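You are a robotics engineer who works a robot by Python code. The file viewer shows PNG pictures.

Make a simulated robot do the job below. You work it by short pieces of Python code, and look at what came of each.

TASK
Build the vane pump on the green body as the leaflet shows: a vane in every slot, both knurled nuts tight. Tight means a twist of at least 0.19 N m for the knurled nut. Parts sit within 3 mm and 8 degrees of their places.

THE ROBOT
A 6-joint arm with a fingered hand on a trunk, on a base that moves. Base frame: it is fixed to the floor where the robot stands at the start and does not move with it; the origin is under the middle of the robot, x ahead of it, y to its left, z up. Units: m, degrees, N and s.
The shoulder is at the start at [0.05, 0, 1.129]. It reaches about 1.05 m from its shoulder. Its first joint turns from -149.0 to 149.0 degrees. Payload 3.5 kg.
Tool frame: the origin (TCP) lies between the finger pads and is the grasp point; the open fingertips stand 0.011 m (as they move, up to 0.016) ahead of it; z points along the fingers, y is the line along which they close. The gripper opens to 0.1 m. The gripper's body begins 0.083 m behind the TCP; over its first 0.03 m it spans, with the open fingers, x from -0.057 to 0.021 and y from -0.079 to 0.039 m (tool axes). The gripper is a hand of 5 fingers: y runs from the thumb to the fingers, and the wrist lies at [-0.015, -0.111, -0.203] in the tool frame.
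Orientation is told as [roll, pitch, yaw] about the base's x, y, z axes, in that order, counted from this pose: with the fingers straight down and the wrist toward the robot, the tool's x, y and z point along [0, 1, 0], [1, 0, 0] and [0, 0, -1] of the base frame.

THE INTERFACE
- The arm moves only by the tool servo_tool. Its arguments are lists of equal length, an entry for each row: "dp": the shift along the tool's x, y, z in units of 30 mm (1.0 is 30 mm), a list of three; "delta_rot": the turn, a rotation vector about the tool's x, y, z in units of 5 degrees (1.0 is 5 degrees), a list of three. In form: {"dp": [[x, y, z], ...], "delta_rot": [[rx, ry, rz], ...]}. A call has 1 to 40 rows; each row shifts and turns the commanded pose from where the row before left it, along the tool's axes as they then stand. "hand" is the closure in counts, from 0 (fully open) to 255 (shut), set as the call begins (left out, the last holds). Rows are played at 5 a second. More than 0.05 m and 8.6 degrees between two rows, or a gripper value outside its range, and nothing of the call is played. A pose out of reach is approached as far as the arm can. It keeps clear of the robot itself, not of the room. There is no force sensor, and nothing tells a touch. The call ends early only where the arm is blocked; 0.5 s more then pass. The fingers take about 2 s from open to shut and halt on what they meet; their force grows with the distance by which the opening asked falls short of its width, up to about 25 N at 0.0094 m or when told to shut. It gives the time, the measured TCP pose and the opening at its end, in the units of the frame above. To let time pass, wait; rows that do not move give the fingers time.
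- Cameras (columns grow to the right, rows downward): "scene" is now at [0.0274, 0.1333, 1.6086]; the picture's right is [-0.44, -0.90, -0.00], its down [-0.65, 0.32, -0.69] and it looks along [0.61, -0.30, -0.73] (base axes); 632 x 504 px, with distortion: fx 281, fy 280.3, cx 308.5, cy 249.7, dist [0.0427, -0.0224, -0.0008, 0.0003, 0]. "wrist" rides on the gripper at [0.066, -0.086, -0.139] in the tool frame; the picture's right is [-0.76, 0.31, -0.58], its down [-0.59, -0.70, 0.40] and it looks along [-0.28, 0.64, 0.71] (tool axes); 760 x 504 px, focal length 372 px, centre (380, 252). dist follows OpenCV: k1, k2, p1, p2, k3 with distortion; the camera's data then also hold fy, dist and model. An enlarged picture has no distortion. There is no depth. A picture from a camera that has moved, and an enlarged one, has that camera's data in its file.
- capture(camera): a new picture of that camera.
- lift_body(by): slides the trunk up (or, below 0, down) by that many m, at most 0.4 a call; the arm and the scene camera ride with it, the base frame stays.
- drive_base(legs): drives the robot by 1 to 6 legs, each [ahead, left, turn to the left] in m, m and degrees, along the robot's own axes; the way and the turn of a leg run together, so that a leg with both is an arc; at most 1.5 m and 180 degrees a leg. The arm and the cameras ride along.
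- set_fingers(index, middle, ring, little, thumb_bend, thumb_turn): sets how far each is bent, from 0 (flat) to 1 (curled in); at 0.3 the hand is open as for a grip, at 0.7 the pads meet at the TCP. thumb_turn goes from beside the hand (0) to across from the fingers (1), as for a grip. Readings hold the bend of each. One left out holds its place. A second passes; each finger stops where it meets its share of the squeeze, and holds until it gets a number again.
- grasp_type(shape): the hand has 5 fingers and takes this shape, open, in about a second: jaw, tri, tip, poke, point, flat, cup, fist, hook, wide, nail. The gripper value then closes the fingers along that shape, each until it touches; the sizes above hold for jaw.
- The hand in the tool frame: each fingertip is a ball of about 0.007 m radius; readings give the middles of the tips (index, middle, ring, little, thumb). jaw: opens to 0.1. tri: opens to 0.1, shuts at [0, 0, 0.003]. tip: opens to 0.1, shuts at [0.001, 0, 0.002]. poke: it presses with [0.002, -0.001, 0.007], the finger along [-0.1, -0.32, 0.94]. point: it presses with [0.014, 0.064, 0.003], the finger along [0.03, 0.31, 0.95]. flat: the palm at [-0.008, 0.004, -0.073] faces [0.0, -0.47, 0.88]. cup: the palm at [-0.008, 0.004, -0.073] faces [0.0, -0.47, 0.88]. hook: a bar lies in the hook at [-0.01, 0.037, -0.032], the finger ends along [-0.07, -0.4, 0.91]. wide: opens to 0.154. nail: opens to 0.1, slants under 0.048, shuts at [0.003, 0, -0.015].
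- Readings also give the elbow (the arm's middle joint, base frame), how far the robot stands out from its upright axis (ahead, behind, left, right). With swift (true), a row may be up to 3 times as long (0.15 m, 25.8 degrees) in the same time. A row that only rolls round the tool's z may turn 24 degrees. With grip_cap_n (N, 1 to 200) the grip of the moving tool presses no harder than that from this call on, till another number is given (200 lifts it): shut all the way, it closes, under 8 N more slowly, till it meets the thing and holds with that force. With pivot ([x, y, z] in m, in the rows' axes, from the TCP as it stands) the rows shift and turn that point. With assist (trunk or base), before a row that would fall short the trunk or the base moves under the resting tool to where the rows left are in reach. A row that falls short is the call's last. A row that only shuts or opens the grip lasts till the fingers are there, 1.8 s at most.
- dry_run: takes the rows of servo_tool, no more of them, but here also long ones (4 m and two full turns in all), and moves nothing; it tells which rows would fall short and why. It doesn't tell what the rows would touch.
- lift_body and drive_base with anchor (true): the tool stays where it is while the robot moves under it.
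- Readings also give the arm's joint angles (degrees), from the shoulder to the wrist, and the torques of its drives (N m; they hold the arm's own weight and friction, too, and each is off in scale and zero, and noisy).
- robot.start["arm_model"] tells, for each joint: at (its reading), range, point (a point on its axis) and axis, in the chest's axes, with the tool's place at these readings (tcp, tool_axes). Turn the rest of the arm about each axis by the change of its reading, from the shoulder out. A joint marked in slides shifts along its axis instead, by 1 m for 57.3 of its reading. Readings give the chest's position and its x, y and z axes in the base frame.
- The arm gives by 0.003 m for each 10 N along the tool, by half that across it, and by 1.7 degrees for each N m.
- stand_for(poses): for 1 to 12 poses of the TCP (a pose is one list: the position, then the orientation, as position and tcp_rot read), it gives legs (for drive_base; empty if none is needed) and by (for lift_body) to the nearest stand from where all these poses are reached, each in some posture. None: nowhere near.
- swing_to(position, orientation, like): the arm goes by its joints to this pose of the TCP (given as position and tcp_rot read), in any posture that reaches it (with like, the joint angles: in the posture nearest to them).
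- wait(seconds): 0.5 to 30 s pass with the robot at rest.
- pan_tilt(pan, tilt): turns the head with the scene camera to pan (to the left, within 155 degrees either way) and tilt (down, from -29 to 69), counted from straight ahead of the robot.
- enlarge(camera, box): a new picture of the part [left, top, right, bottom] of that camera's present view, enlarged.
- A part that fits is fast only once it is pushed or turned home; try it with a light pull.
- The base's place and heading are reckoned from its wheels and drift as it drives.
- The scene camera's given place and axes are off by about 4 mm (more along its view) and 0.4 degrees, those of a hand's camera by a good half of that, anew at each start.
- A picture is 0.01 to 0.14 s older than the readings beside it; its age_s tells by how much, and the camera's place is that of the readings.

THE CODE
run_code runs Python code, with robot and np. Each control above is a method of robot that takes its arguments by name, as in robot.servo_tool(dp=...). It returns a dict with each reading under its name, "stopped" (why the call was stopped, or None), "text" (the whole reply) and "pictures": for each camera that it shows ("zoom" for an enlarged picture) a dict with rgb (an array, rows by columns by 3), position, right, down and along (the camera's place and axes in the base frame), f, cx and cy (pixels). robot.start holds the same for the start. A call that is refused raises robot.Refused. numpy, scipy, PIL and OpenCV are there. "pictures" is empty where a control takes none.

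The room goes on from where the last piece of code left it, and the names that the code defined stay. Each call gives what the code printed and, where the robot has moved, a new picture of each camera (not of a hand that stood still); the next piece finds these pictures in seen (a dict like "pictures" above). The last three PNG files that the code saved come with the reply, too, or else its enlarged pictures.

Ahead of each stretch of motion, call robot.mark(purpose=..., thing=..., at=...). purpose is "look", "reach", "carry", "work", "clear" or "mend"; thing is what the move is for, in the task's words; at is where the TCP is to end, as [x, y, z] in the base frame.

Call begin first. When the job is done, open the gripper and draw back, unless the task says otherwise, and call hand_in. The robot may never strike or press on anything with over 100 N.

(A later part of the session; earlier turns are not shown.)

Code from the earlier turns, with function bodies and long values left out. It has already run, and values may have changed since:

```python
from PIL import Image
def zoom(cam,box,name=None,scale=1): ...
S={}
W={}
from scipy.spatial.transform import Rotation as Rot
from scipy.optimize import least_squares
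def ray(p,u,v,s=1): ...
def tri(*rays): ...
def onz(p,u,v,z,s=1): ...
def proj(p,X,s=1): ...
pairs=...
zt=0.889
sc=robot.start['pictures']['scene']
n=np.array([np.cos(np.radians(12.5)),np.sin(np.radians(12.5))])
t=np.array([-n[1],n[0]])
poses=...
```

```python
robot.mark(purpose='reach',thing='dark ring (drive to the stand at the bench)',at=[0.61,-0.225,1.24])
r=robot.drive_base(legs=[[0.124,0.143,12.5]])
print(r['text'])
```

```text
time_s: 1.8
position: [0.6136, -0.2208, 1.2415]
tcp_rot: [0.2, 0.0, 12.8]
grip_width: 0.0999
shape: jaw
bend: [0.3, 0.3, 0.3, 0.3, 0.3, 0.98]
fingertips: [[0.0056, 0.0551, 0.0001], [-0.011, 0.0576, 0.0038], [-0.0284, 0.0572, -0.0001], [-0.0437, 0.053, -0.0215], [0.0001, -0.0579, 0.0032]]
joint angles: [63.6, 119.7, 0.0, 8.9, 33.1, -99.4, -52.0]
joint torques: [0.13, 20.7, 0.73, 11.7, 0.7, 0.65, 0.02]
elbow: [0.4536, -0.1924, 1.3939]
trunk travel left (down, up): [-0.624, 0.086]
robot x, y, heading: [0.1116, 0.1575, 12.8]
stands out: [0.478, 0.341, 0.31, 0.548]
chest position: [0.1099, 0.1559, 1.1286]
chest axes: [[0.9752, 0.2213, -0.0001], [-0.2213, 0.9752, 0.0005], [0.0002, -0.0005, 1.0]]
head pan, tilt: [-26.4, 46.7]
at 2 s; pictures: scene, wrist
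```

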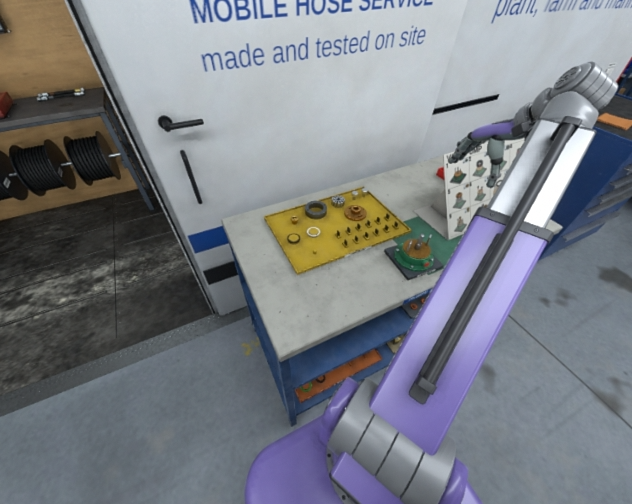

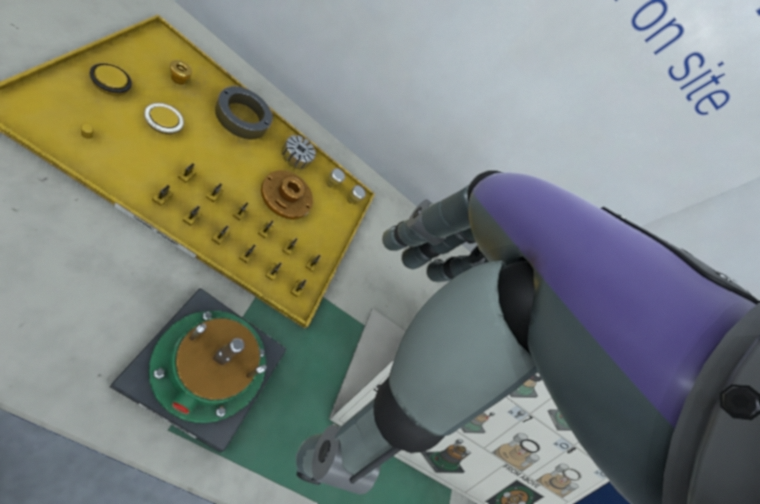

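```python
st1=r
V={}  # view -> dict of zooms
def zat(cam,X,w=None,name=None,scale=1.5,pic=None):
    p=pic or robot.capture(camera=cam)['pictures'][cam]
    u,v=proj(p,X)
    H,Wd=p['rgb'].shape[:2]
    w=w or Wd/6
    h=w*H/Wd
    l=np.clip(u-w/2,0,Wd-w); tp=np.clip(v-h/2,0,H-h)
    return zoom(cam,[round(l),round(tp),round(l+w),round(tp+h)],name,scale)
V['w1']={'full':seen['wrist']}; V['s1']={'full':seen['scene']}
V['w1']['body']=zoom('wrist',[115,295,305,430],'a.png',1.5)
V['s1']['body']=zoom('scene',[384,224,448,282],'b.png',1.6)
V['w1']['ring']=zoom('wrist',[205,80,332,170],'c.png',1.5)
print({a:b for a,b in seen['wrist'].items() if a!='rgb'})
```

```text
{'position': array([ 0.5154, -0.1745,  1.3799]), 'right': array([ 0.4678, -0.6711,  0.5752]), 'down': array([-0.5565, -0.7292, -0.3981]), 'along': array([ 0.6866, -0.1338, -0.7147]), 'f': 371.9, 'cx': 380.0, 'cy': 252.0, 'age_s': 0.08}
at 2 s; pictures: a.png, b.png, c.png
```

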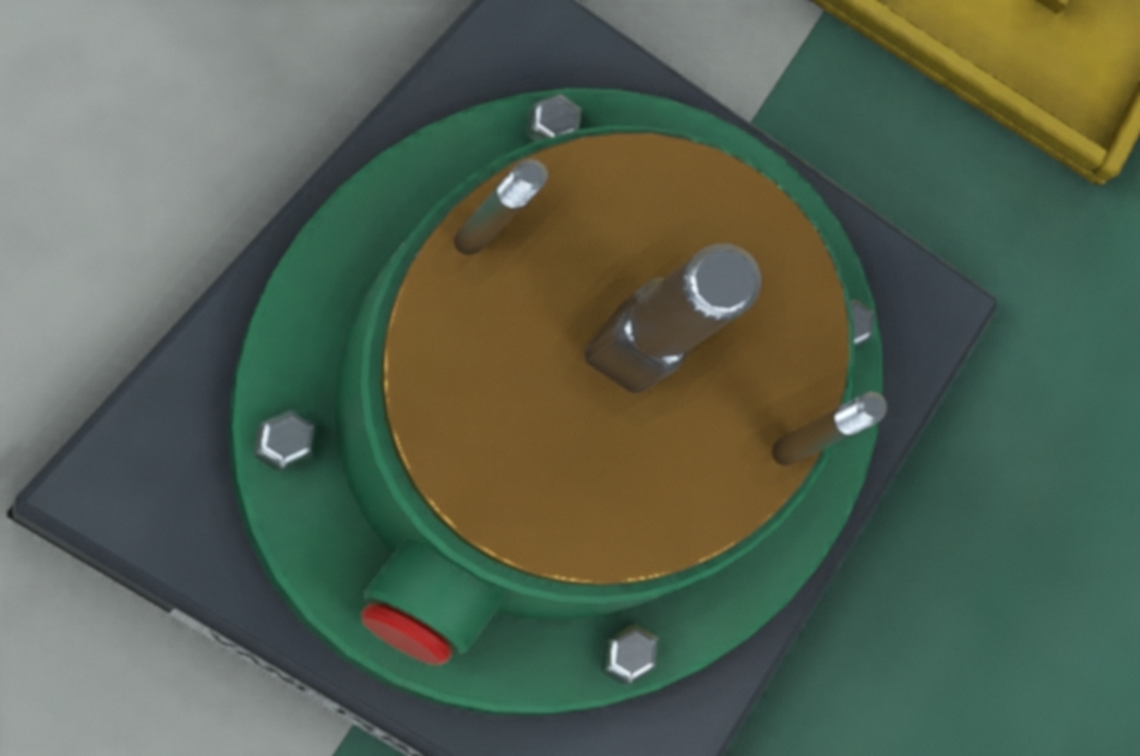

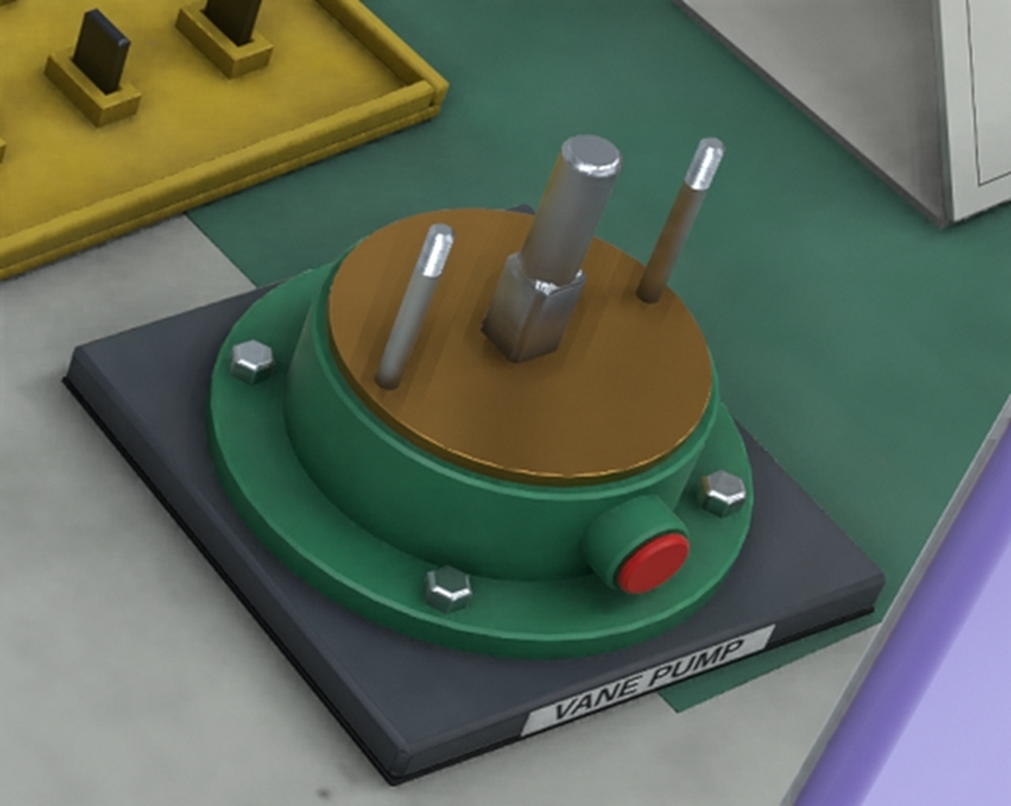

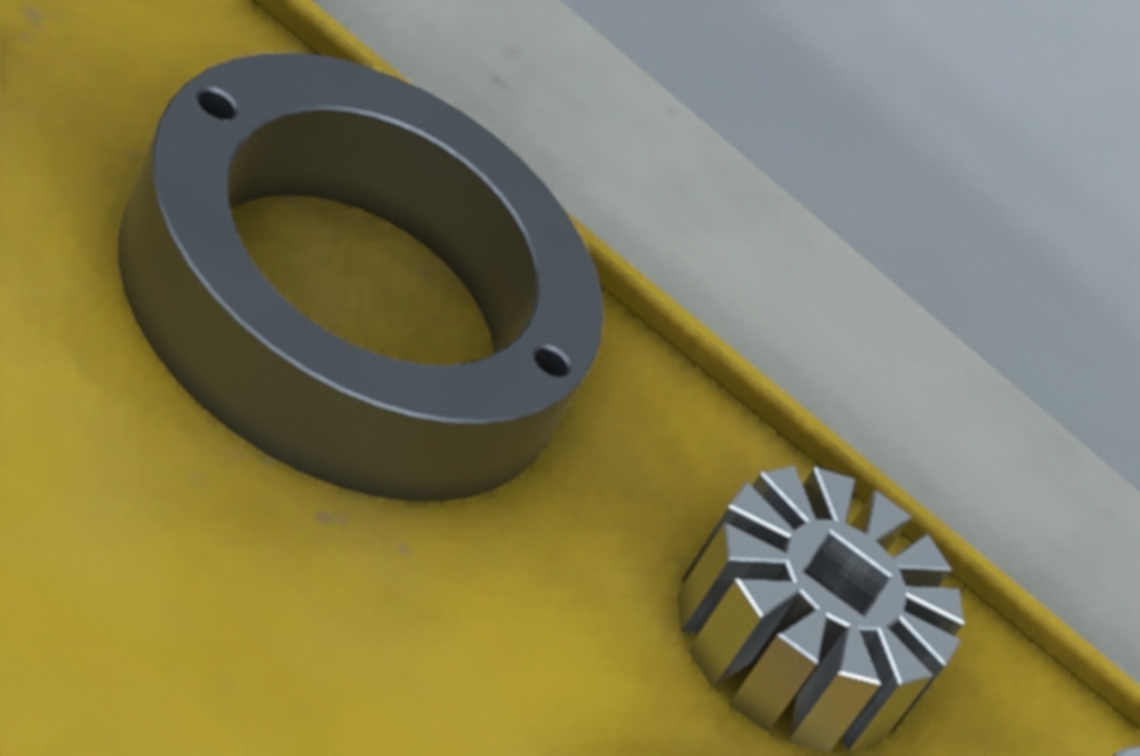

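```python
V['w1']['cover']=zoom('wrist',[250,130,377,222],'a.png',1.5)
V['w1']['small']=zoom('wrist',[75,52,202,142],'b.png',1.5)
V['w1']['vanes']=zoom('wrist',[140,155,335,305],'c.png',1.5)
```

```text
at 2 s; pictures: a.png, b.png, c.png
```

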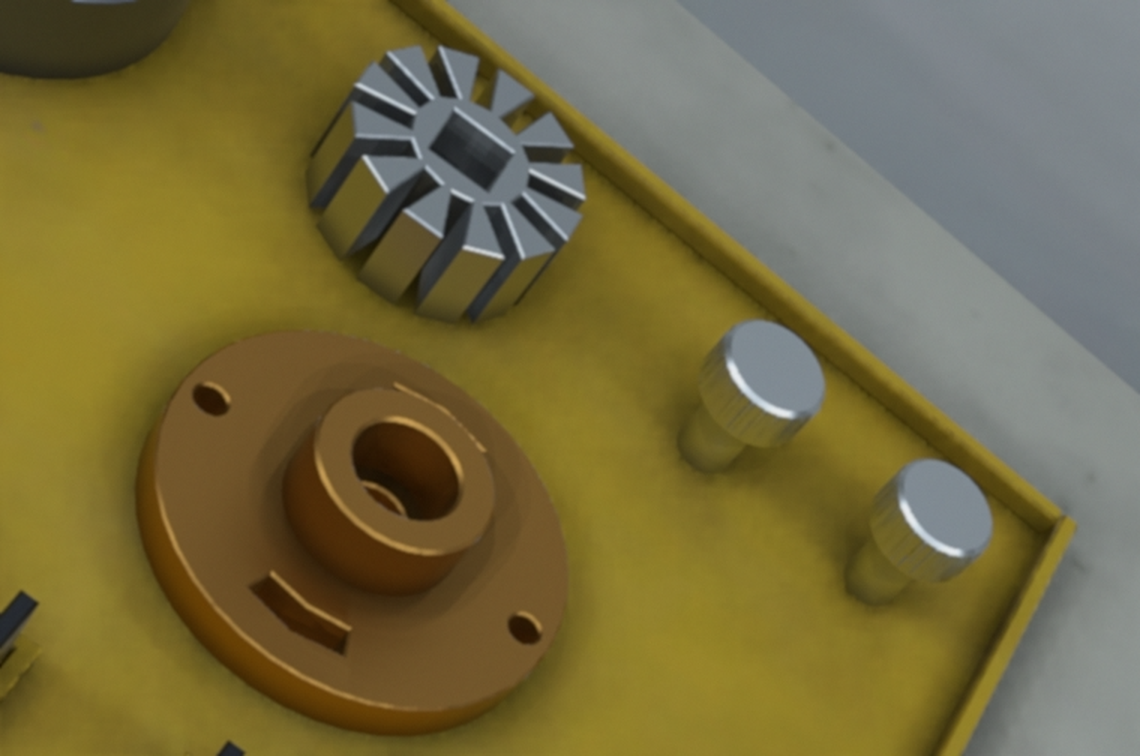

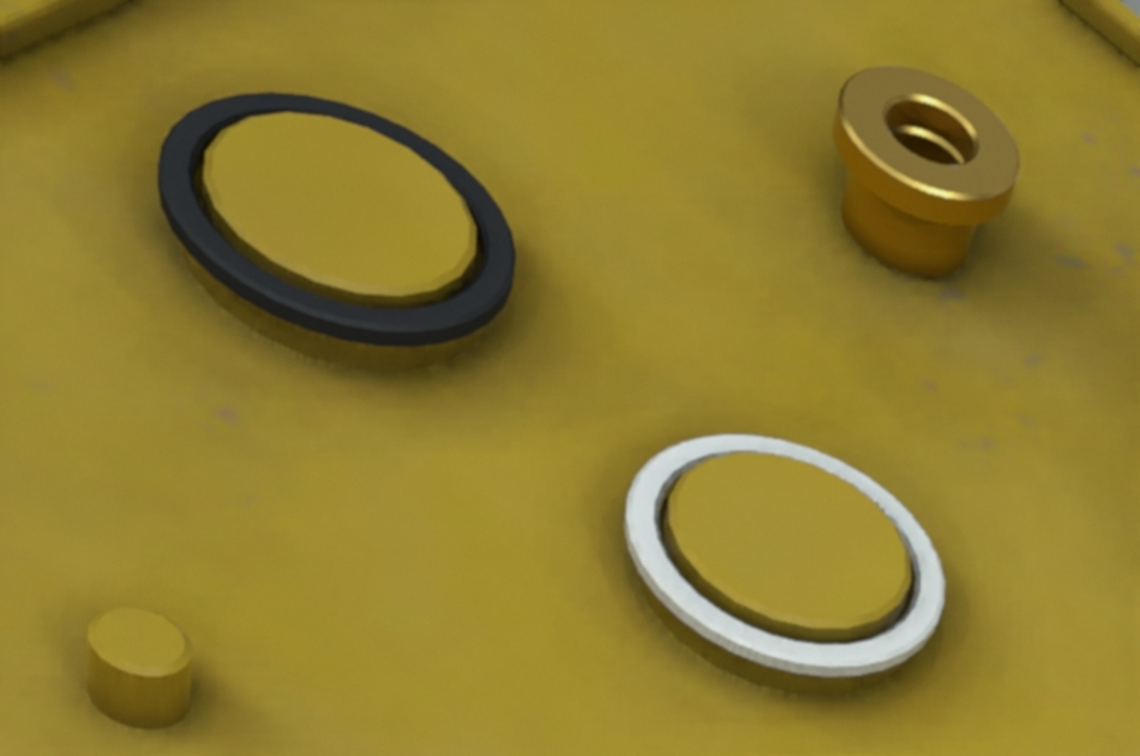

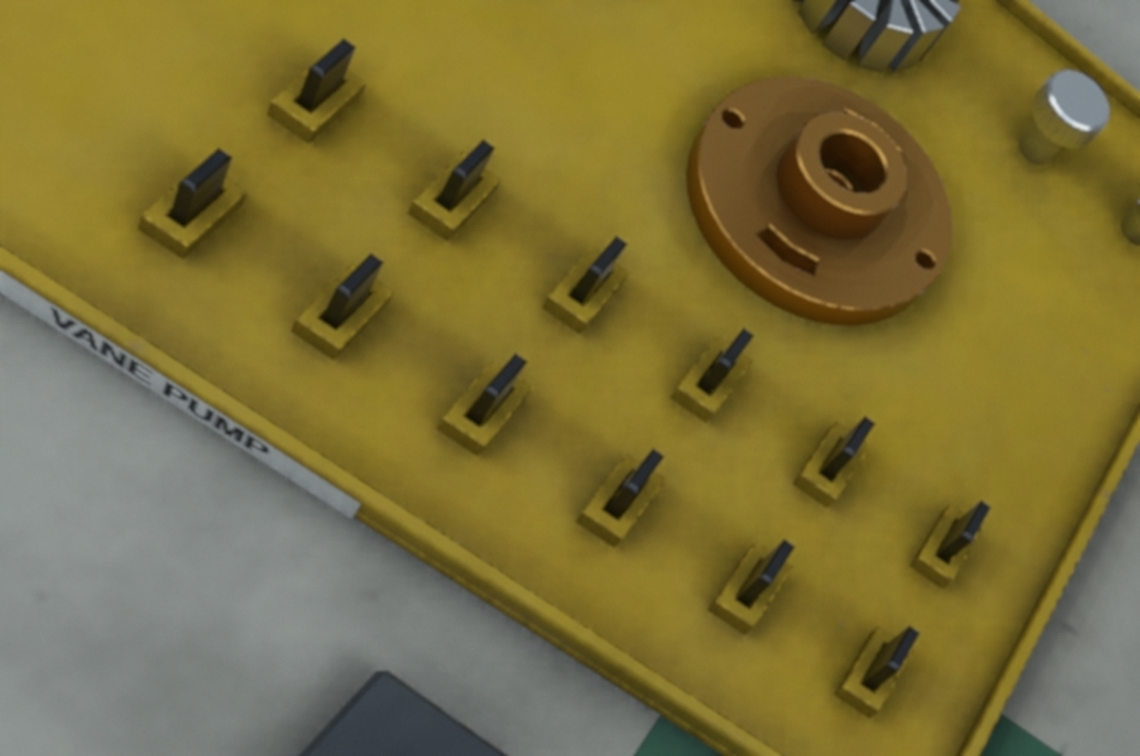

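```python
V['s1']['ring']=zoom('scene',[298,183,378,232],'a.png',1.6)
V['s1']['small']=zoom('scene',[275,205,335,260],'b.png',1.6)
V['s1']['vanes']=zoom('scene',[330,202,405,255],'c.png',1.6)
```

```text
at 2 s; pictures: a.png, b.png, c.png
```

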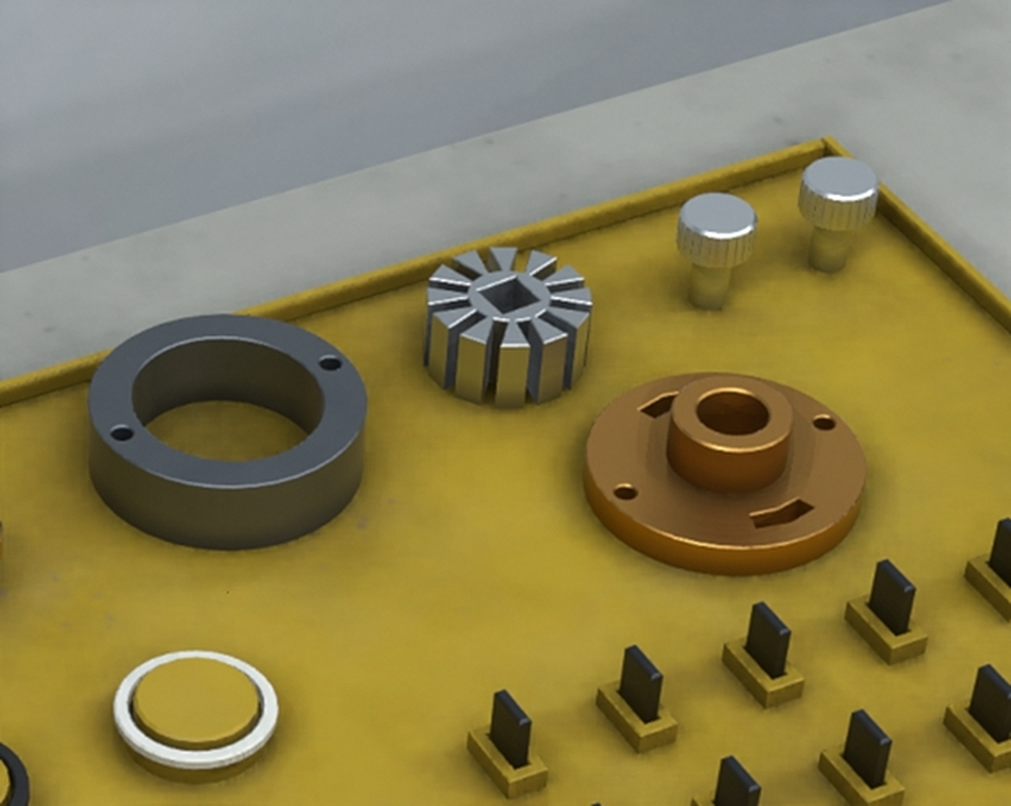

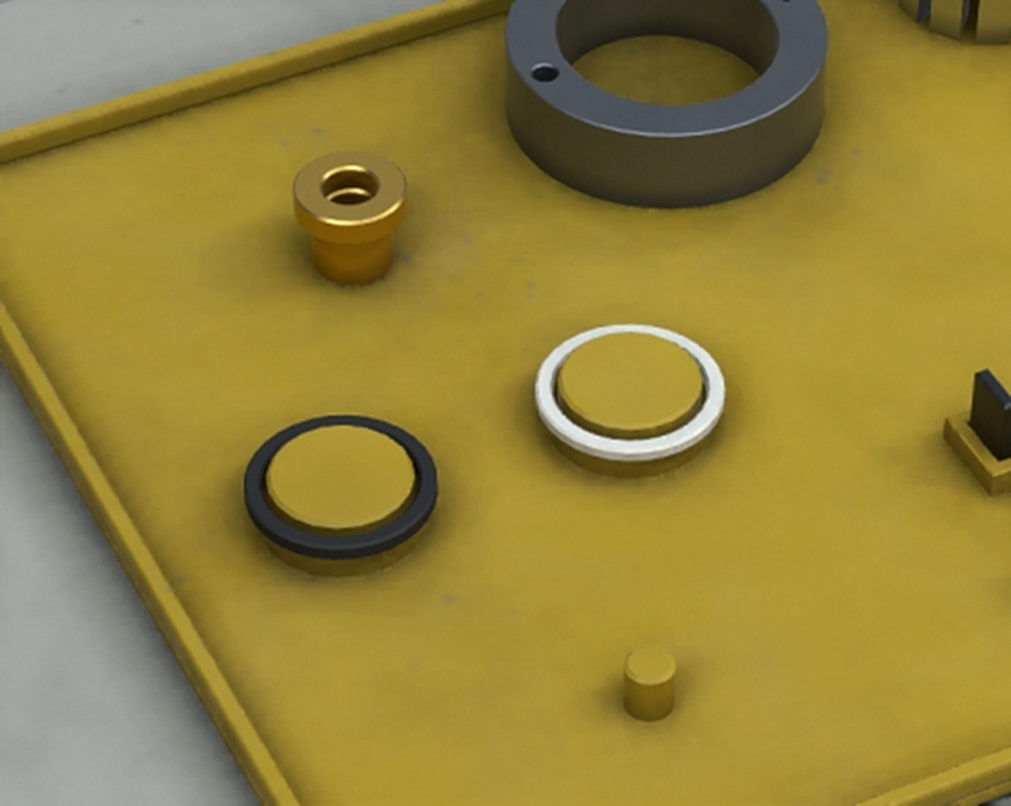

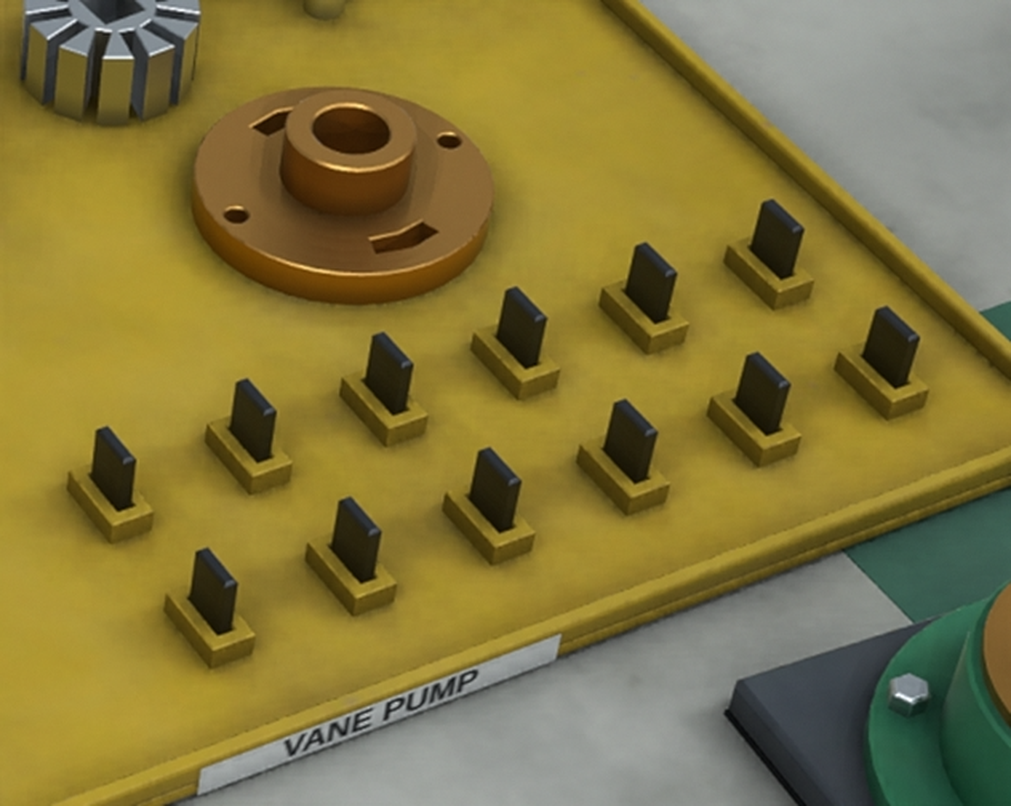

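```python
OBS=[] # (view, pic, name, u, v) in zoom px
def add(view,p,s,d):
    for k,(u,v) in d.items(): OBS.append((view,p,k,u/s,v/s))
add('s0',S['body'],1.6,dict(studL=(354,222),studR=(624,95),shaft=(492,121),boltFL=(446,577),boltFR=(718,436),boltBL=(252,377),red=(636,523)))
add('w0',W['body'],1.5,dict(studL=(425,80),studR=(793,303),shaft=(621,159),boltFL=(292,427),boltFR=(663,627),red=(434,554)))
add('s1',V['s1']['body'],1.6,dict(studL=(441,232),studR=(712,145),shaft=(592,153),boltFL=(449,582),boltFR=(724,488),boltBL=(252,354),red=(654,563)))
add('w1',V['w1']['body'],1.5,dict(studL=(531,174),studR=(872,406),shaft=(724,279),boltFL=(287,436),boltFR=(633,651),boltBL=(556,116),red=(406,635)))
names=['B1','B2','B3','B4','B5','B6','F1','F2','F3','F4','F5','F6']
add('s0',S['vanes'],1.6,dict(zip(names,[(103,460),(240,392),(375,329),(503,268),(628,208),(748,150),(200,562),(341,492),(476,425),(607,359),(733,296),(854,236)])))
add('s1',V['s1']['vanes'],1.6,dict(zip(names,[(115,445),(255,396),(392,350),(525,304),(655,259),(782,217),(216,567),(359,516),(499,466),(634,417),(767,370),(896,324)])))
add('w1',V['w1']['vanes'],1.5,dict(zip(names,[(331,57),(474,159),(608,255),(736,347),(858,435),(975,519),(207,169),(360,274),(507,374),(646,469),(778,559),(903,645)])))
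add('w0',W['tray'],1.5,dict(F6=(635,518),B6=(713,404),F5=(444,402),B5=(538,291),F4=(240,279),B4=(348,171),B3=(145,44),covR=(607,146),nutR=(944,84)))
add('s0',S['ring'],1.6,dict(ringL=(198,428),ringR=(488,294),rotor=(733,173)))
add('s0',S['cover'],1.6,dict(covL=(344,582),covR=(625,447),boss=(478,450),nutL=(458,180),nutR=(630,107)))
add('s0',S['small'],1.6,dict(bush=(290,121),white=(594,275),black=(289,416),peg=(613,556)))
add('s1',V['s1']['ring'],1.6,dict(ringL=(122,432),ringR=(330,363),rotor=(510,296),covL=(625,491),covR=(824,421),boss=(732,412),nutL=(718,214),nutR=(839,177)))
add('s1',V['s1']['small'],1.6,dict(bush=(350,185),white=(631,381),black=(341,477),peg=(650,665)))
add('w1',V['w1']['ring'],1.5,dict(ringL=(217,103),ringR=(552,360),rotor=(848,572)))
add('w1',V['w1']['cover'],1.5,dict(covL=(211,398),covR=(525,628),boss=(407,468),nutL=(771,368),nutR=(943,508)))
add('w1',V['w1']['small'],1.5,dict(bush=(931,130),white=(789,539),black=(340,203),peg=(139,641)))
def camRT(p):
    R=np.stack([p['right'],p['down'],p['along']],1).astype(float)
    U,_,Vt=np.linalg.svd(R); return U@Vt,np.array(p['position'],float)
def corr(p,m,e=None):
    R,T=camRT(p)
    T=T+R@m[:3]; R=R@Rot.from_rotvec(m[3:]).as_matrix()
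    if e is not None:
        T=T+e[:3]; R=Rot.from_rotvec(e[3:]).as_matrix()@R
    q=dict(p); q.update(position=T,right=R[:,0],down=R[:,1],along=R[:,2]); return q
def BA(verbose=True):
    pn=sorted({o[2] for o in OBS}); vn=sorted({o[0] for o in OBS})
    X0=np.array([tri(*[ray(o[1],o[3],o[4]) for o in OBS if o[2]==k])[0] for k in pn])
    def unpack(x):
        return x[:6],x[6:12],x[12:15],x[15:15+6*len(vn)].reshape(-1,6),x[15+6*len(vn):].reshape(-1,3)
    groups={}
    for o in OBS: groups.setdefault((o[0],id(o[1])),[]).append(o)
    def res(x,det=False):
        ms,mw,b,E,X=unpack(x); out=[];D=[]
        for (vw,_),os in groups.items():
            p=os[0][1]; q=corr(p,ms if vw[0]=='s' else mw,E[vn.index(vw)])
            P=np.array([X[pn.index(o[2])] for o in os])
            if vw in('s0','w0'):
                P=Rot.from_rotvec([0,0,b[2]]).apply(P)+[b[0],b[1],0]
            d=(np.atleast_2d(proj(q,P))-np.array([o[3:5] for o in os]))
            out.append(d.ravel()/1.0); D+= [(vw,o[2],dd) for o,dd in zip(os,d)]
        if det: return D
        out+= [ms/np.array([.003,.003,.005,.005,.005,.005]),mw/np.array([.002,.002,.003,.003,.003,.003]),b/np.array([.005,.005,.01]),(E/np.array([.0004]*3+[.001]*3)).ravel()]
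        return np.concatenate(out)
    x0=np.concatenate([np.zeros(15+6*len(vn)),X0.ravel()])
    s=least_squares(res,x0,loss='soft_l1',f_scale=2,x_scale=1e-3)
    ms,mw,b,E,X=unpack(s.x); D=res(s.x,True)
    C=np.linalg.inv(s.jac.T@s.jac); sd=np.sqrt(np.diag(C))
    if verbose:
        print('ms',ms*1000,'\nmw',mw*1000,'sd',sd[6:12]*1000,'\nb',b*1000,'rms',np.sqrt(np.mean([d[2]**2 for d in D])))
        for v,e in zip(vn,E): print(v,e*1000)
        print([(a,k,d.round(1)) for a,k,d in D if np.abs(d).max()>2])
    return ms,mw,dict(zip(vn,E)),dict(zip(pn,X)),dict(zip(pn,sd[15+6*len(vn):].reshape(-1,3)))
ms,mw,EV,P,SD=BA()
for k in P: print(k,P[k],SD[k]*1000)
```

```text
ms [-1.4045 -0.3061  1.1462 -1.438  -6.0167 -8.1433] 
mw [ 0.1408  0.5269 -0.5273 -1.1709  1.6779  1.3741] sd [1.8667 1.8167 2.7918 2.3357 2.6844 2.2974] 
b [-2.8147 -0.3932 -0.9337] rms 0.5588794683487371
s0 [ 0.0275 -0.0103  0.051  -0.0778  0.1689  0.1107]
s1 [-0.0147  0.0255 -0.0526  0.1044 -0.0863  0.216 ]
w0 [-0.0102  0.0128 -0.0077  0.2592  0.4198 -0.0757]
w1 [-0.0026 -0.028   0.0093 -0.2184 -0.5415 -0.1762]
[]
B1 [0.8144 0.0193 0.9055] [4.1021 2.4087 4.707 ]
B2 [ 0.8252 -0.0238  0.9049] [4.1778 2.3735 4.7389]
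B3 [ 0.835  -0.0668  0.9046] [4.2705 2.3765 4.7742]
B4 [ 0.8453 -0.1098  0.9042] [4.3432 2.421  4.7911]
B5 [ 0.8555 -0.153   0.904 ] [4.4286 2.5058 4.8177]
B6 [ 0.8651 -0.1959  0.9039] [4.511  2.6229 4.8464]
F1 [0.7643 0.0075 0.9055] [3.7894 2.3281 4.6436]
F2 [ 0.7741 -0.0354  0.9054] [3.8531 2.3024 4.6675]
F3 [ 0.7844 -0.0785  0.9048] [3.9292 2.3191 4.7001]
F4 [ 0.7941 -0.1214  0.905 ] [4.0033 2.3723 4.7188]
F5 [ 0.8044 -0.1646  0.9046] [4.079  2.4646 4.7431]
F6 [ 0.8149 -0.2077  0.9038] [4.172  2.595  4.7799]
black [0.8315 0.1829 0.8944] [4.2518 2.9386 4.8068]
boltBL [ 0.686  -0.1518  0.9017] [3.3876 2.3211 4.6262]
boltFL [ 0.6075 -0.1646  0.902 ] [3.0248 2.2874 4.5278]
boltFR [ 0.6204 -0.2432  0.9013] [3.1075 2.5351 4.5674]
boss [ 0.9246 -0.0858  0.909 ] [4.8885 2.5032 4.8662]
bush [0.9271 0.1616 0.9054] [4.857  2.9729 4.8388]
covL [ 0.9152 -0.0492  0.8912] [4.8195 2.4946 4.9552]
covR [ 0.9341 -0.1224  0.8907] [5.0054 2.5708 5.0179]
nutL [ 1.018  -0.1139  0.9135] [5.692  2.6807 5.0328]
nutR [ 1.03   -0.1612  0.9123] [5.7878 2.7811 5.0467]
peg [0.7525 0.1234 0.894 ] [3.7572 2.6094 4.7044]
red [ 0.5948 -0.2071  0.9124] [2.9771 2.3874 4.4588]
ringL [0.962  0.1015 0.905 ] [5.1013 2.8151 4.8816]
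ringR [0.9819 0.0288 0.9048] [5.2645 2.6655 4.924 ]
rotor [ 1.0041 -0.0376  0.9041] [5.5046 2.6301 5.0176]
shaft [ 0.6538 -0.1977  0.9908] [3.1282 2.3335 4.0223]
studL [ 0.6476 -0.1605  0.9801] [3.0993 2.2374 4.0704]
studR [ 0.6596 -0.2347  0.9802] [3.1846 2.4693 4.1059]
white [0.8493 0.1046 0.8943] [4.3309 2.6659 4.8068]
at 2 s; pictures: none, as the robot has not moved
```

```python
from scipy.ndimage import map_coordinates, gaussian_filter
from PIL import ImageDraw
def cpic(view,p):
    return corr(p,ms if view[0]=='s' else mw,EV.get(view))
def circ(c,r,a0=0,a1=360,n=72,R=None):
    a=np.radians(np.linspace(a0,a1,n,endpoint=(a1-a0)<360))
    Pp=np.stack([r*np.cos(a),r*np.sin(a),0*a],1); T=np.stack([-np.sin(a),np.cos(a),0*a],1)
    if R is not None: Pp=Pp@R.T; T=T@R.T
    return Pp+np.array(c),T
def seg(a,b,n=12,m=0.12):
    a=np.array(a,float);b=np.array(b,float);s=np.linspace(m,1-m,n)[:,None]
    return a+(b-a)*s,np.tile((b-a)/np.linalg.norm(b-a),(n,1))
def cat(L): return np.concatenate([l[0] for l in L]),np.concatenate([l[1] for l in L])
def azim(p,c): d=np.array(p['position'])-c; return np.degrees(np.arctan2(d[1],d[0]))
_sm={}
def smooth(p):
    k=id(p['rgb'])
    if k not in _sm: _sm[k]=(p['rgb'],gaussian_filter(p['rgb'].astype(float),(0.8,0.8,0)))
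    return _sm[k][1]
def search(p,Pt,T,w,thr=3,chroma=0):
    uv=np.atleast_2d(proj(p,Pt)); t=np.atleast_2d(proj(p,Pt+1e-4*T))-uv; t/=np.linalg.norm(t,axis=1)[:,None]+1e-12
    nn=np.stack([-t[:,1],t[:,0]],1); s=np.arange(-w-1,w+1.01,0.25)
    Q=uv[:,None]+nn[:,None]*s[None,:,None]-0.5
    im=smooth(p); H,Wd=im.shape[:2]
    pr=np.stack([map_coordinates(im[...,c],[Q[...,1],Q[...,0]],order=1,mode='nearest') for c in range(3)],-1)
    if chroma: pr=pr/(pr.sum(-1,keepdims=True)+30)*400
    g=np.linalg.norm(pr[:,8:]-pr[:,:-8],axis=-1)/2; sg=s[4:-4]
    i=np.argmax(g*np.exp(-0.5*(sg/(1.2*w))**2),1); ar=np.arange(len(i))
    ok=(i>0)&(i<len(sg)-1)&(g[ar,i]>thr)&(uv[:,0]>w)&(uv[:,0]<Wd-w)&(uv[:,1]>w)&(uv[:,1]<H-w)
    i=np.clip(i,1,len(sg)-2); a,b,c=g[ar,i-1],g[ar,i],g[ar,i+1]
    off=sg[i]+0.25*np.clip(0.5*(a-c)/(a-2*b+c-1e-9),-1,1)
    return uv+nn*off[:,None],nn,ok
def efit(model,x0,pics,ws=(8,5,3,2),prior=None,xs=1e-3,thr=3,chroma=0,verbose=True,fs=0.6):
    # model(x,i) -> (pic,P,T) for i in range(len(pics))
    x=np.array(x0,float)
    for w in ws:
        M=[search(*model(x,p),w,thr,chroma) for p in pics]
        def res(xx):
            o=[]
            for p,(e,nn,ok) in zip(pics,M):
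                q,Pt,T=model(xx,p); o.append((((np.atleast_2d(proj(q,Pt))-e)*nn).sum(1))[ok])
            if prior is not None: o.append(prior(xx))
            return np.concatenate(o)
        s=least_squares(res,x,loss='cauchy',f_scale=max(fs,w/5),x_scale=xs); x=s.x
    sd=np.sqrt(np.diag(np.linalg.pinv(s.jac.T@s.jac)))
    if verbose: print('n',[int(m[2].sum()) for m in M],'med',np.median(np.abs(s.fun)).round(2),'x',x,'sd*1e3',sd*1000)
    return x
def overlay(p,Pts,name=None,scale=1.5,col=(255,0,0),crop=None,rad=1):
    im=Image.fromarray(p['rgb']); im=im.resize((int(im.width*scale),int(im.height*scale)),Image.LANCZOS); d=ImageDraw.Draw(im)
    if not isinstance(Pts,list): Pts=[Pts]
    for Pt,cc in zip(Pts,[col,(0,255,0),(0,200,255),(255,0,255),(255,255,0)]):
        for u,v in np.atleast_2d(proj(p,Pt,scale)): d.ellipse([u-.5-rad,v-.5-rad,u-.5+rad,v-.5+rad],fill=cc)
    if crop: im=im.crop(crop)
    if name: im.save(name)
    return im
def ringm(x,p):
    c=x[:3];az=azim(p,c);u=np.array([np.cos(x[6]),np.sin(x[6]),0])
    return (p,*cat([circ(c,x[3]),circ(c-[0,0,x[5]],x[3],az-75,az+75,30),circ(c,x[4]),circ(c+u*x[7],x[8],n=16),circ(c-u*x[7],x[8],n=16)]))
pics=[cpic('w1',V['w1']['ring']),cpic('s1',V['s1']['ring'])]
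c=(P['ringL']+P['ringR'])/2; d=P['ringL']-P['ringR']
xr=efit(ringm,[*c,.045,.031,.025,np.arctan2(d[1],d[0]),.0376,.0035],pics)
overlay(pics[0],ringm(xr,pics[0])[1],'a.png');overlay(pics[1],ringm(xr,pics[1])[1],'b.png')
```

```text
n [206, 206] med 0.3 x [0.9715 0.0648 0.9046 0.0441 0.0305 0.025  1.8341 0.0377 0.0033] sd*1e3 [0.1224 0.056  0.1184 0.0469 0.0739 0.1251 3.0423 0.1019 0.0767]
at 2 s; pictures: a.png, b.png
```

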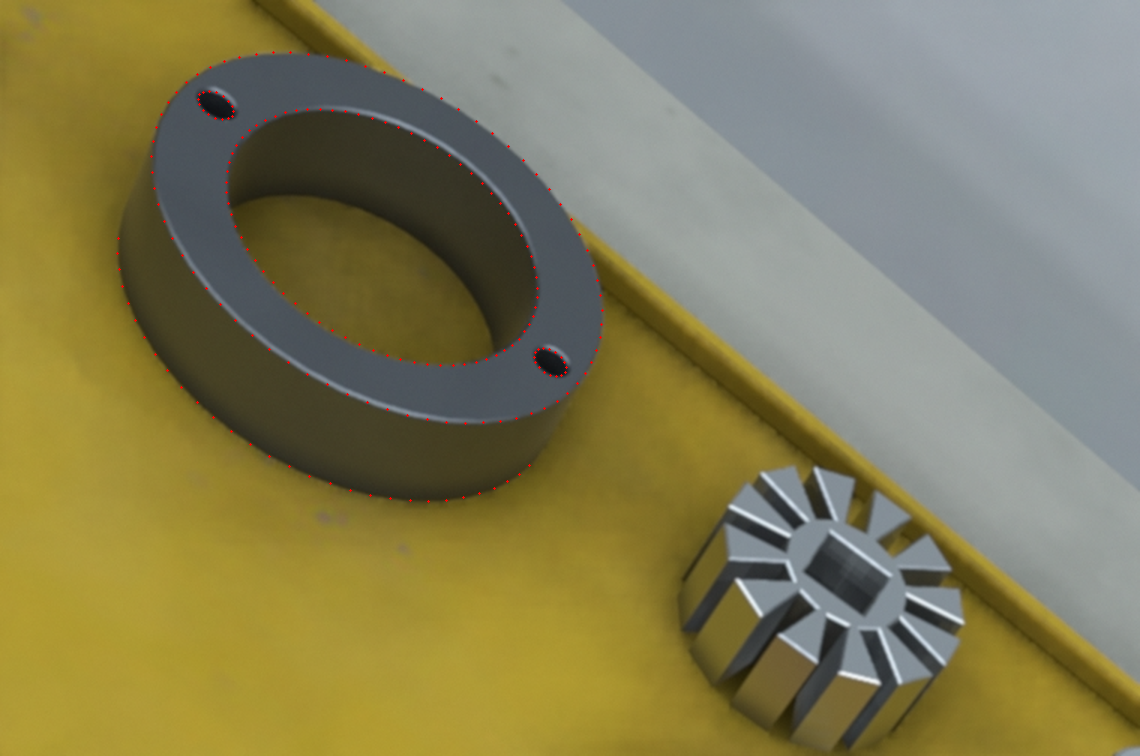

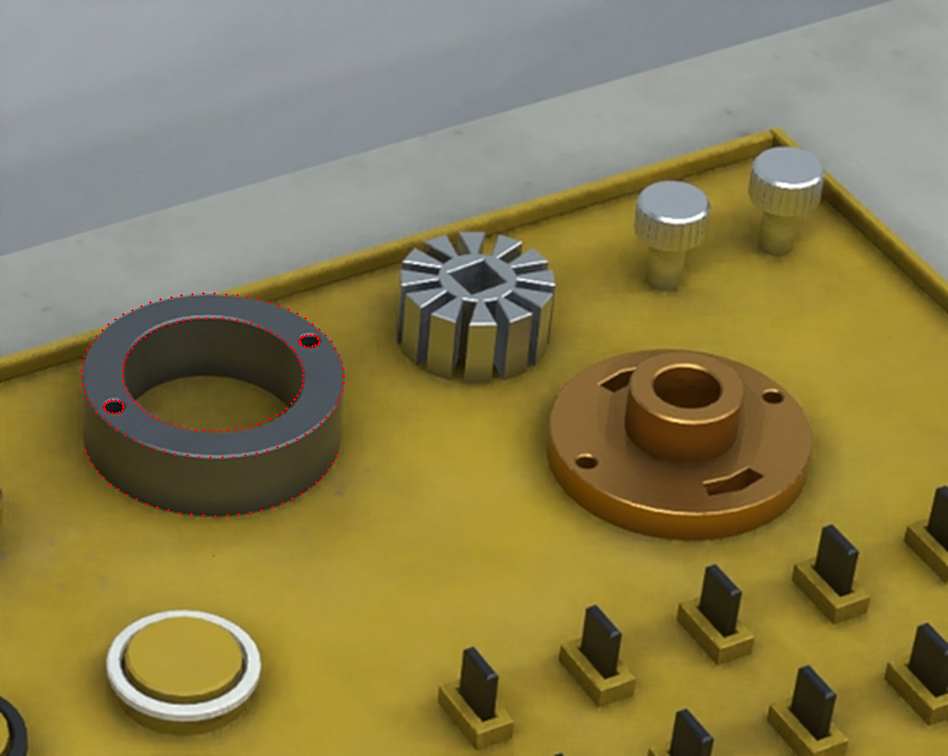

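```python
R0=np.array([[0,1,0],[1,0,0],[0,0,-1]],float).T
def Rof(rpy): return Rot.from_euler('xyz',rpy,degrees=True).as_matrix()@R0
def Ryaw(y): return Rof([0,0,y])
def rpyof(R): return Rot.from_matrix(R@R0.T).as_euler('xyz',degrees=True)
CMD={'p':np.array(st1['position'],float),'R':Rof([0.1,0,12.8])}
LOG=[]
def mkrows(poses):
    p,R=CMD['p'].copy(),CMD['R'].copy(); dp=[];dr=[]
    for q,Q in poses:
        dp.append((R.T@(q-p)/0.03).tolist()); dr.append((np.degrees(Rot.from_matrix(R.T@Q).as_rotvec())/5).tolist()); p,R=q,Q
    return dp,dr
def plan(wps,v=0.2,w=38,blend=0.03,acc=0.5,vend=None,slowlen=0.0):
    # wps: list of (pos, R or yaw); corners rounded; returns poses at 5 Hz
    Ps=[CMD['p']]+[np.array(a,float) for a,_ in wps]; Rs=[CMD['R']]+[Ryaw(b) if np.isscalar(b) else b for _,b in wps]
    E=[rpyof(R) for R in Rs]
    for i in range(1,len(E)):
        if np.isscalar(wps[i-1][1]): E[i][2]=wps[i-1][1]
    E[0][2]=CMD.get('yaw',E[0][2])
    for i in range(1,len(E)):
        if not np.isscalar(wps[i-1][1]): E[i][2]+=360*round((E[i-1][2]-E[i][2])/360)
    K=np.hstack([np.array(Ps),np.array(E)])
    pts=[K[0]]
    for i in range(1,len(K)-1):
        la=np.linalg.norm(K[i,:3]-K[i-1,:3]); lb=np.linalg.norm(K[i+1,:3]-K[i,:3])
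        bl=blend[i-1] if hasattr(blend,'__len__') else blend
        a=K[i]+(K[i-1]-K[i])*min(0.5,bl/max(la,1e-9)); b=K[i]+(K[i+1]-K[i])*min(0.5,bl/max(lb,1e-9))
        pts+=list(np.linspace(pts[-1],a,40)[1:])
        pts+=[(1-s)**2*a+2*s*(1-s)*K[i]+s*s*b for s in np.linspace(0,1,25)[1:]]
    pts+=list(np.linspace(pts[-1],K[-1],80)[1:]); pts=np.array(pts)
    dl=np.linalg.norm(np.diff(pts[:,:3],axis=0),axis=1); da=np.linalg.norm(np.diff(pts[:,3:],axis=0),axis=1)
    ds=np.maximum(np.maximum(dl,da*v/w),1e-9); s=np.concatenate([[0],np.cumsum(ds)]); sm=(s[1:]+s[:-1])/2; L=s[-1]
    vv=np.minimum(v,np.minimum(np.sqrt(2*acc*sm),np.sqrt(2*acc*(L-sm))))
    if vend: vv=np.minimum(vv,np.sqrt(vend**2+2*acc*np.maximum(0,L-sm-slowlen)))
    T=np.concatenate([[0],np.cumsum(ds/np.maximum(vv,1e-5))]); N=max(1,int(np.ceil(T[-1]/0.2)))
    out=np.stack([np.interp(np.linspace(0,T[-1],N+1)[1:],T,pts[:,k]) for k in range(6)],1)
    CMD['nextyaw']=out[-1,5]
    return [(o[:3],Rof(o[3:])) for o in out]
def play(poses,quiet=False,**kw):
    global last
    dp,dr=mkrows(poses); assert len(dp)<=40,len(dp)
    r=robot.servo_tool(dp=dp,delta_rot=dr,**kw); last=r
    y0=CMD.get('yaw',rpyof(CMD['R'])[2])
    for _,Q in poses:
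        y=rpyof(Q)[2]; y0=y+360*round((y0-y)/360)
    CMD['p'],CMD['R']=poses[-1][0].copy(),poses[-1][1].copy(); CMD['yaw']=y0
    e=np.array(r['position'])-CMD['p']; er=np.degrees(Rot.from_matrix(Rof(r['tcp_rot'])@CMD['R'].T).as_rotvec())
    LOG.append((CMD['p'].copy(),CMD['R'].copy(),r['position'],r['tcp_rot'],r['joint angles'],r['joint torques']))
    if not quiet or r['stopped']:
        print(f"t={r['time_s']} rows={len(dp)} pos={r['position']} rot={r['tcp_rot']} err_mm={(e*1000).round(1)} err_deg={er.round(2)} w={r['grip_width']} stop={r['stopped']}\n   q={r['joint angles']} tq={r['joint torques']} chestz={r['chest position'][2]}")
    return r
def dry(poses):
    dp,dr=mkrows(poses); return robot.dry_run(dp=dp,delta_rot=dr)['text']
def go(wps,v=0.2,w=38,blend=0.03,acc=0.5,vend=None,slowlen=0.0,**kw): return play(plan(wps,v,w,blend,acc,vend,slowlen),**kw)
def hold(n=1,**kw): return play([(CMD['p'],CMD['R'])]*n,**kw)
hov=np.array([xr[0],xr[1],0.955])
ps=plan([(hov+[-0.01,-0.01,0.06],15),(hov,15)])
print(len(ps),dry(ps))
robot.mark(purpose='reach',thing='dark ring',at=[xr[0],xr[1],0.896])
r=robot.grasp_type(shape='tri'); print(r['text'])
r=play(ps)
```

```text
16 every row is in reach
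fingertips at the last pose, as now bent (base frame): [[1.023, 0.085, 0.955], [1.029, 0.069, 0.951], [1.034, 0.053, 0.955], [1.034, 0.037, 0.976], [0.915, 0.05, 0.952]]
time_s: 2.7
position: [0.6133, -0.2205, 1.2399]
tcp_rot: [0.1, 0.1, 12.7]
grip_width: 0.0998
shape: tri
bend: [0.31, 0.3, 0.9, 0.91, 0.29, 0.98]
fingertips: [[0.0083, 0.0549, -0.0005], [-0.0091, 0.057, 0.0037], [-0.0234, -0.0148, -0.0342], [-0.0348, -0.0133, -0.041], [0.0001, -0.0579, 0.0032]]
joint angles: [63.6, 119.7, 0.0, 8.9, 33.1, -99.4, -52.0]
joint torques: [0.5, 21.76, 0.62, 11.47, 0.67, 0.65, -0.02]
elbow: [0.4536, -0.1924, 1.3939]
trunk travel left (down, up): [-0.624, 0.086]
robot x, y, heading: [0.1115, 0.1573, 12.8]
stands out: [0.478, 0.341, 0.31, 0.548]
chest position: [0.1097, 0.1556, 1.1286]
chest axes: [[0.9753, 0.2208, 0.0], [-0.2208, 0.9753, 0.0005], [0.0002, -0.0005, 1.0]]
head pan, tilt: [-26.4, 46.7]
t=7.0 rows=16 pos=[0.9694, 0.0654, 0.9563] rot=[0.0, 0.1, 15.0] err_mm=[-2.1  0.6  1.3] err_deg=[-0.03  0.1  -0.  ] w=0.0998 stop=None
   q=[24.5, 92.4, 0.0, 13.9, 18.2, -59.9, -31.2] tq=[0.03, 28.61, 0.54, 0.85, 0.49, 0.85, 0.03] chestz=1.1279
at 7 s; pictures: scene, wrist
```

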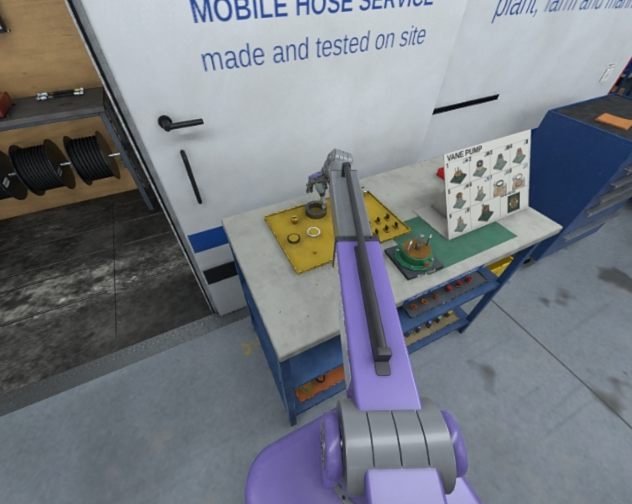

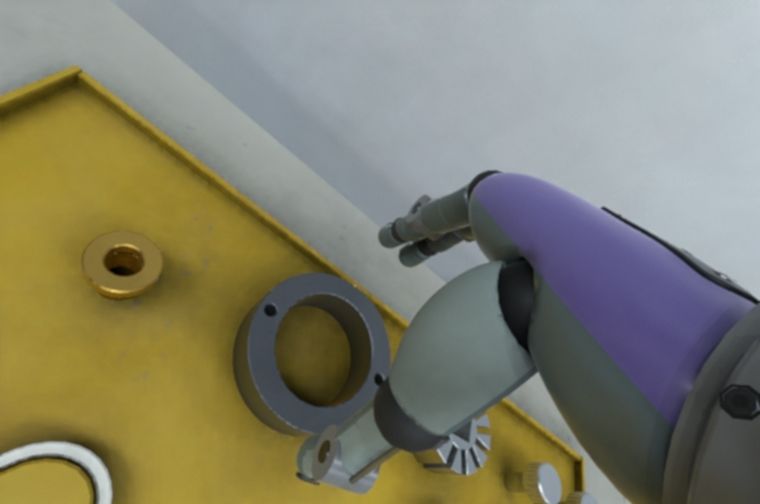

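```python
V['w2']={'full':seen['wrist']}; V['s2']={'full':seen['scene']}
print({a:b for a,b in seen['wrist'].items() if a!='rgb'})
V['w2']['ring']=zoom('wrist',[200,262,420,442],'a.png',1.5)
V['w2']['bush']=zoom('wrist',[40,205,200,325],'b.png',1.5)
V['s2']['hand']=zoom('scene',[280,150,370,228],'c.png',1.6)
```

```text
{'position': array([0.8707, 0.107 , 1.0944]), 'right': array([ 0.4935, -0.6525,  0.5751]), 'down': array([-0.5283, -0.7501, -0.3979]), 'along': array([ 0.6909, -0.1074, -0.7149]), 'f': 371.9, 'cx': 380.0, 'cy': 252.0, 'age_s': 0.089}
at 7 s; pictures: a.png, b.png, c.png
```

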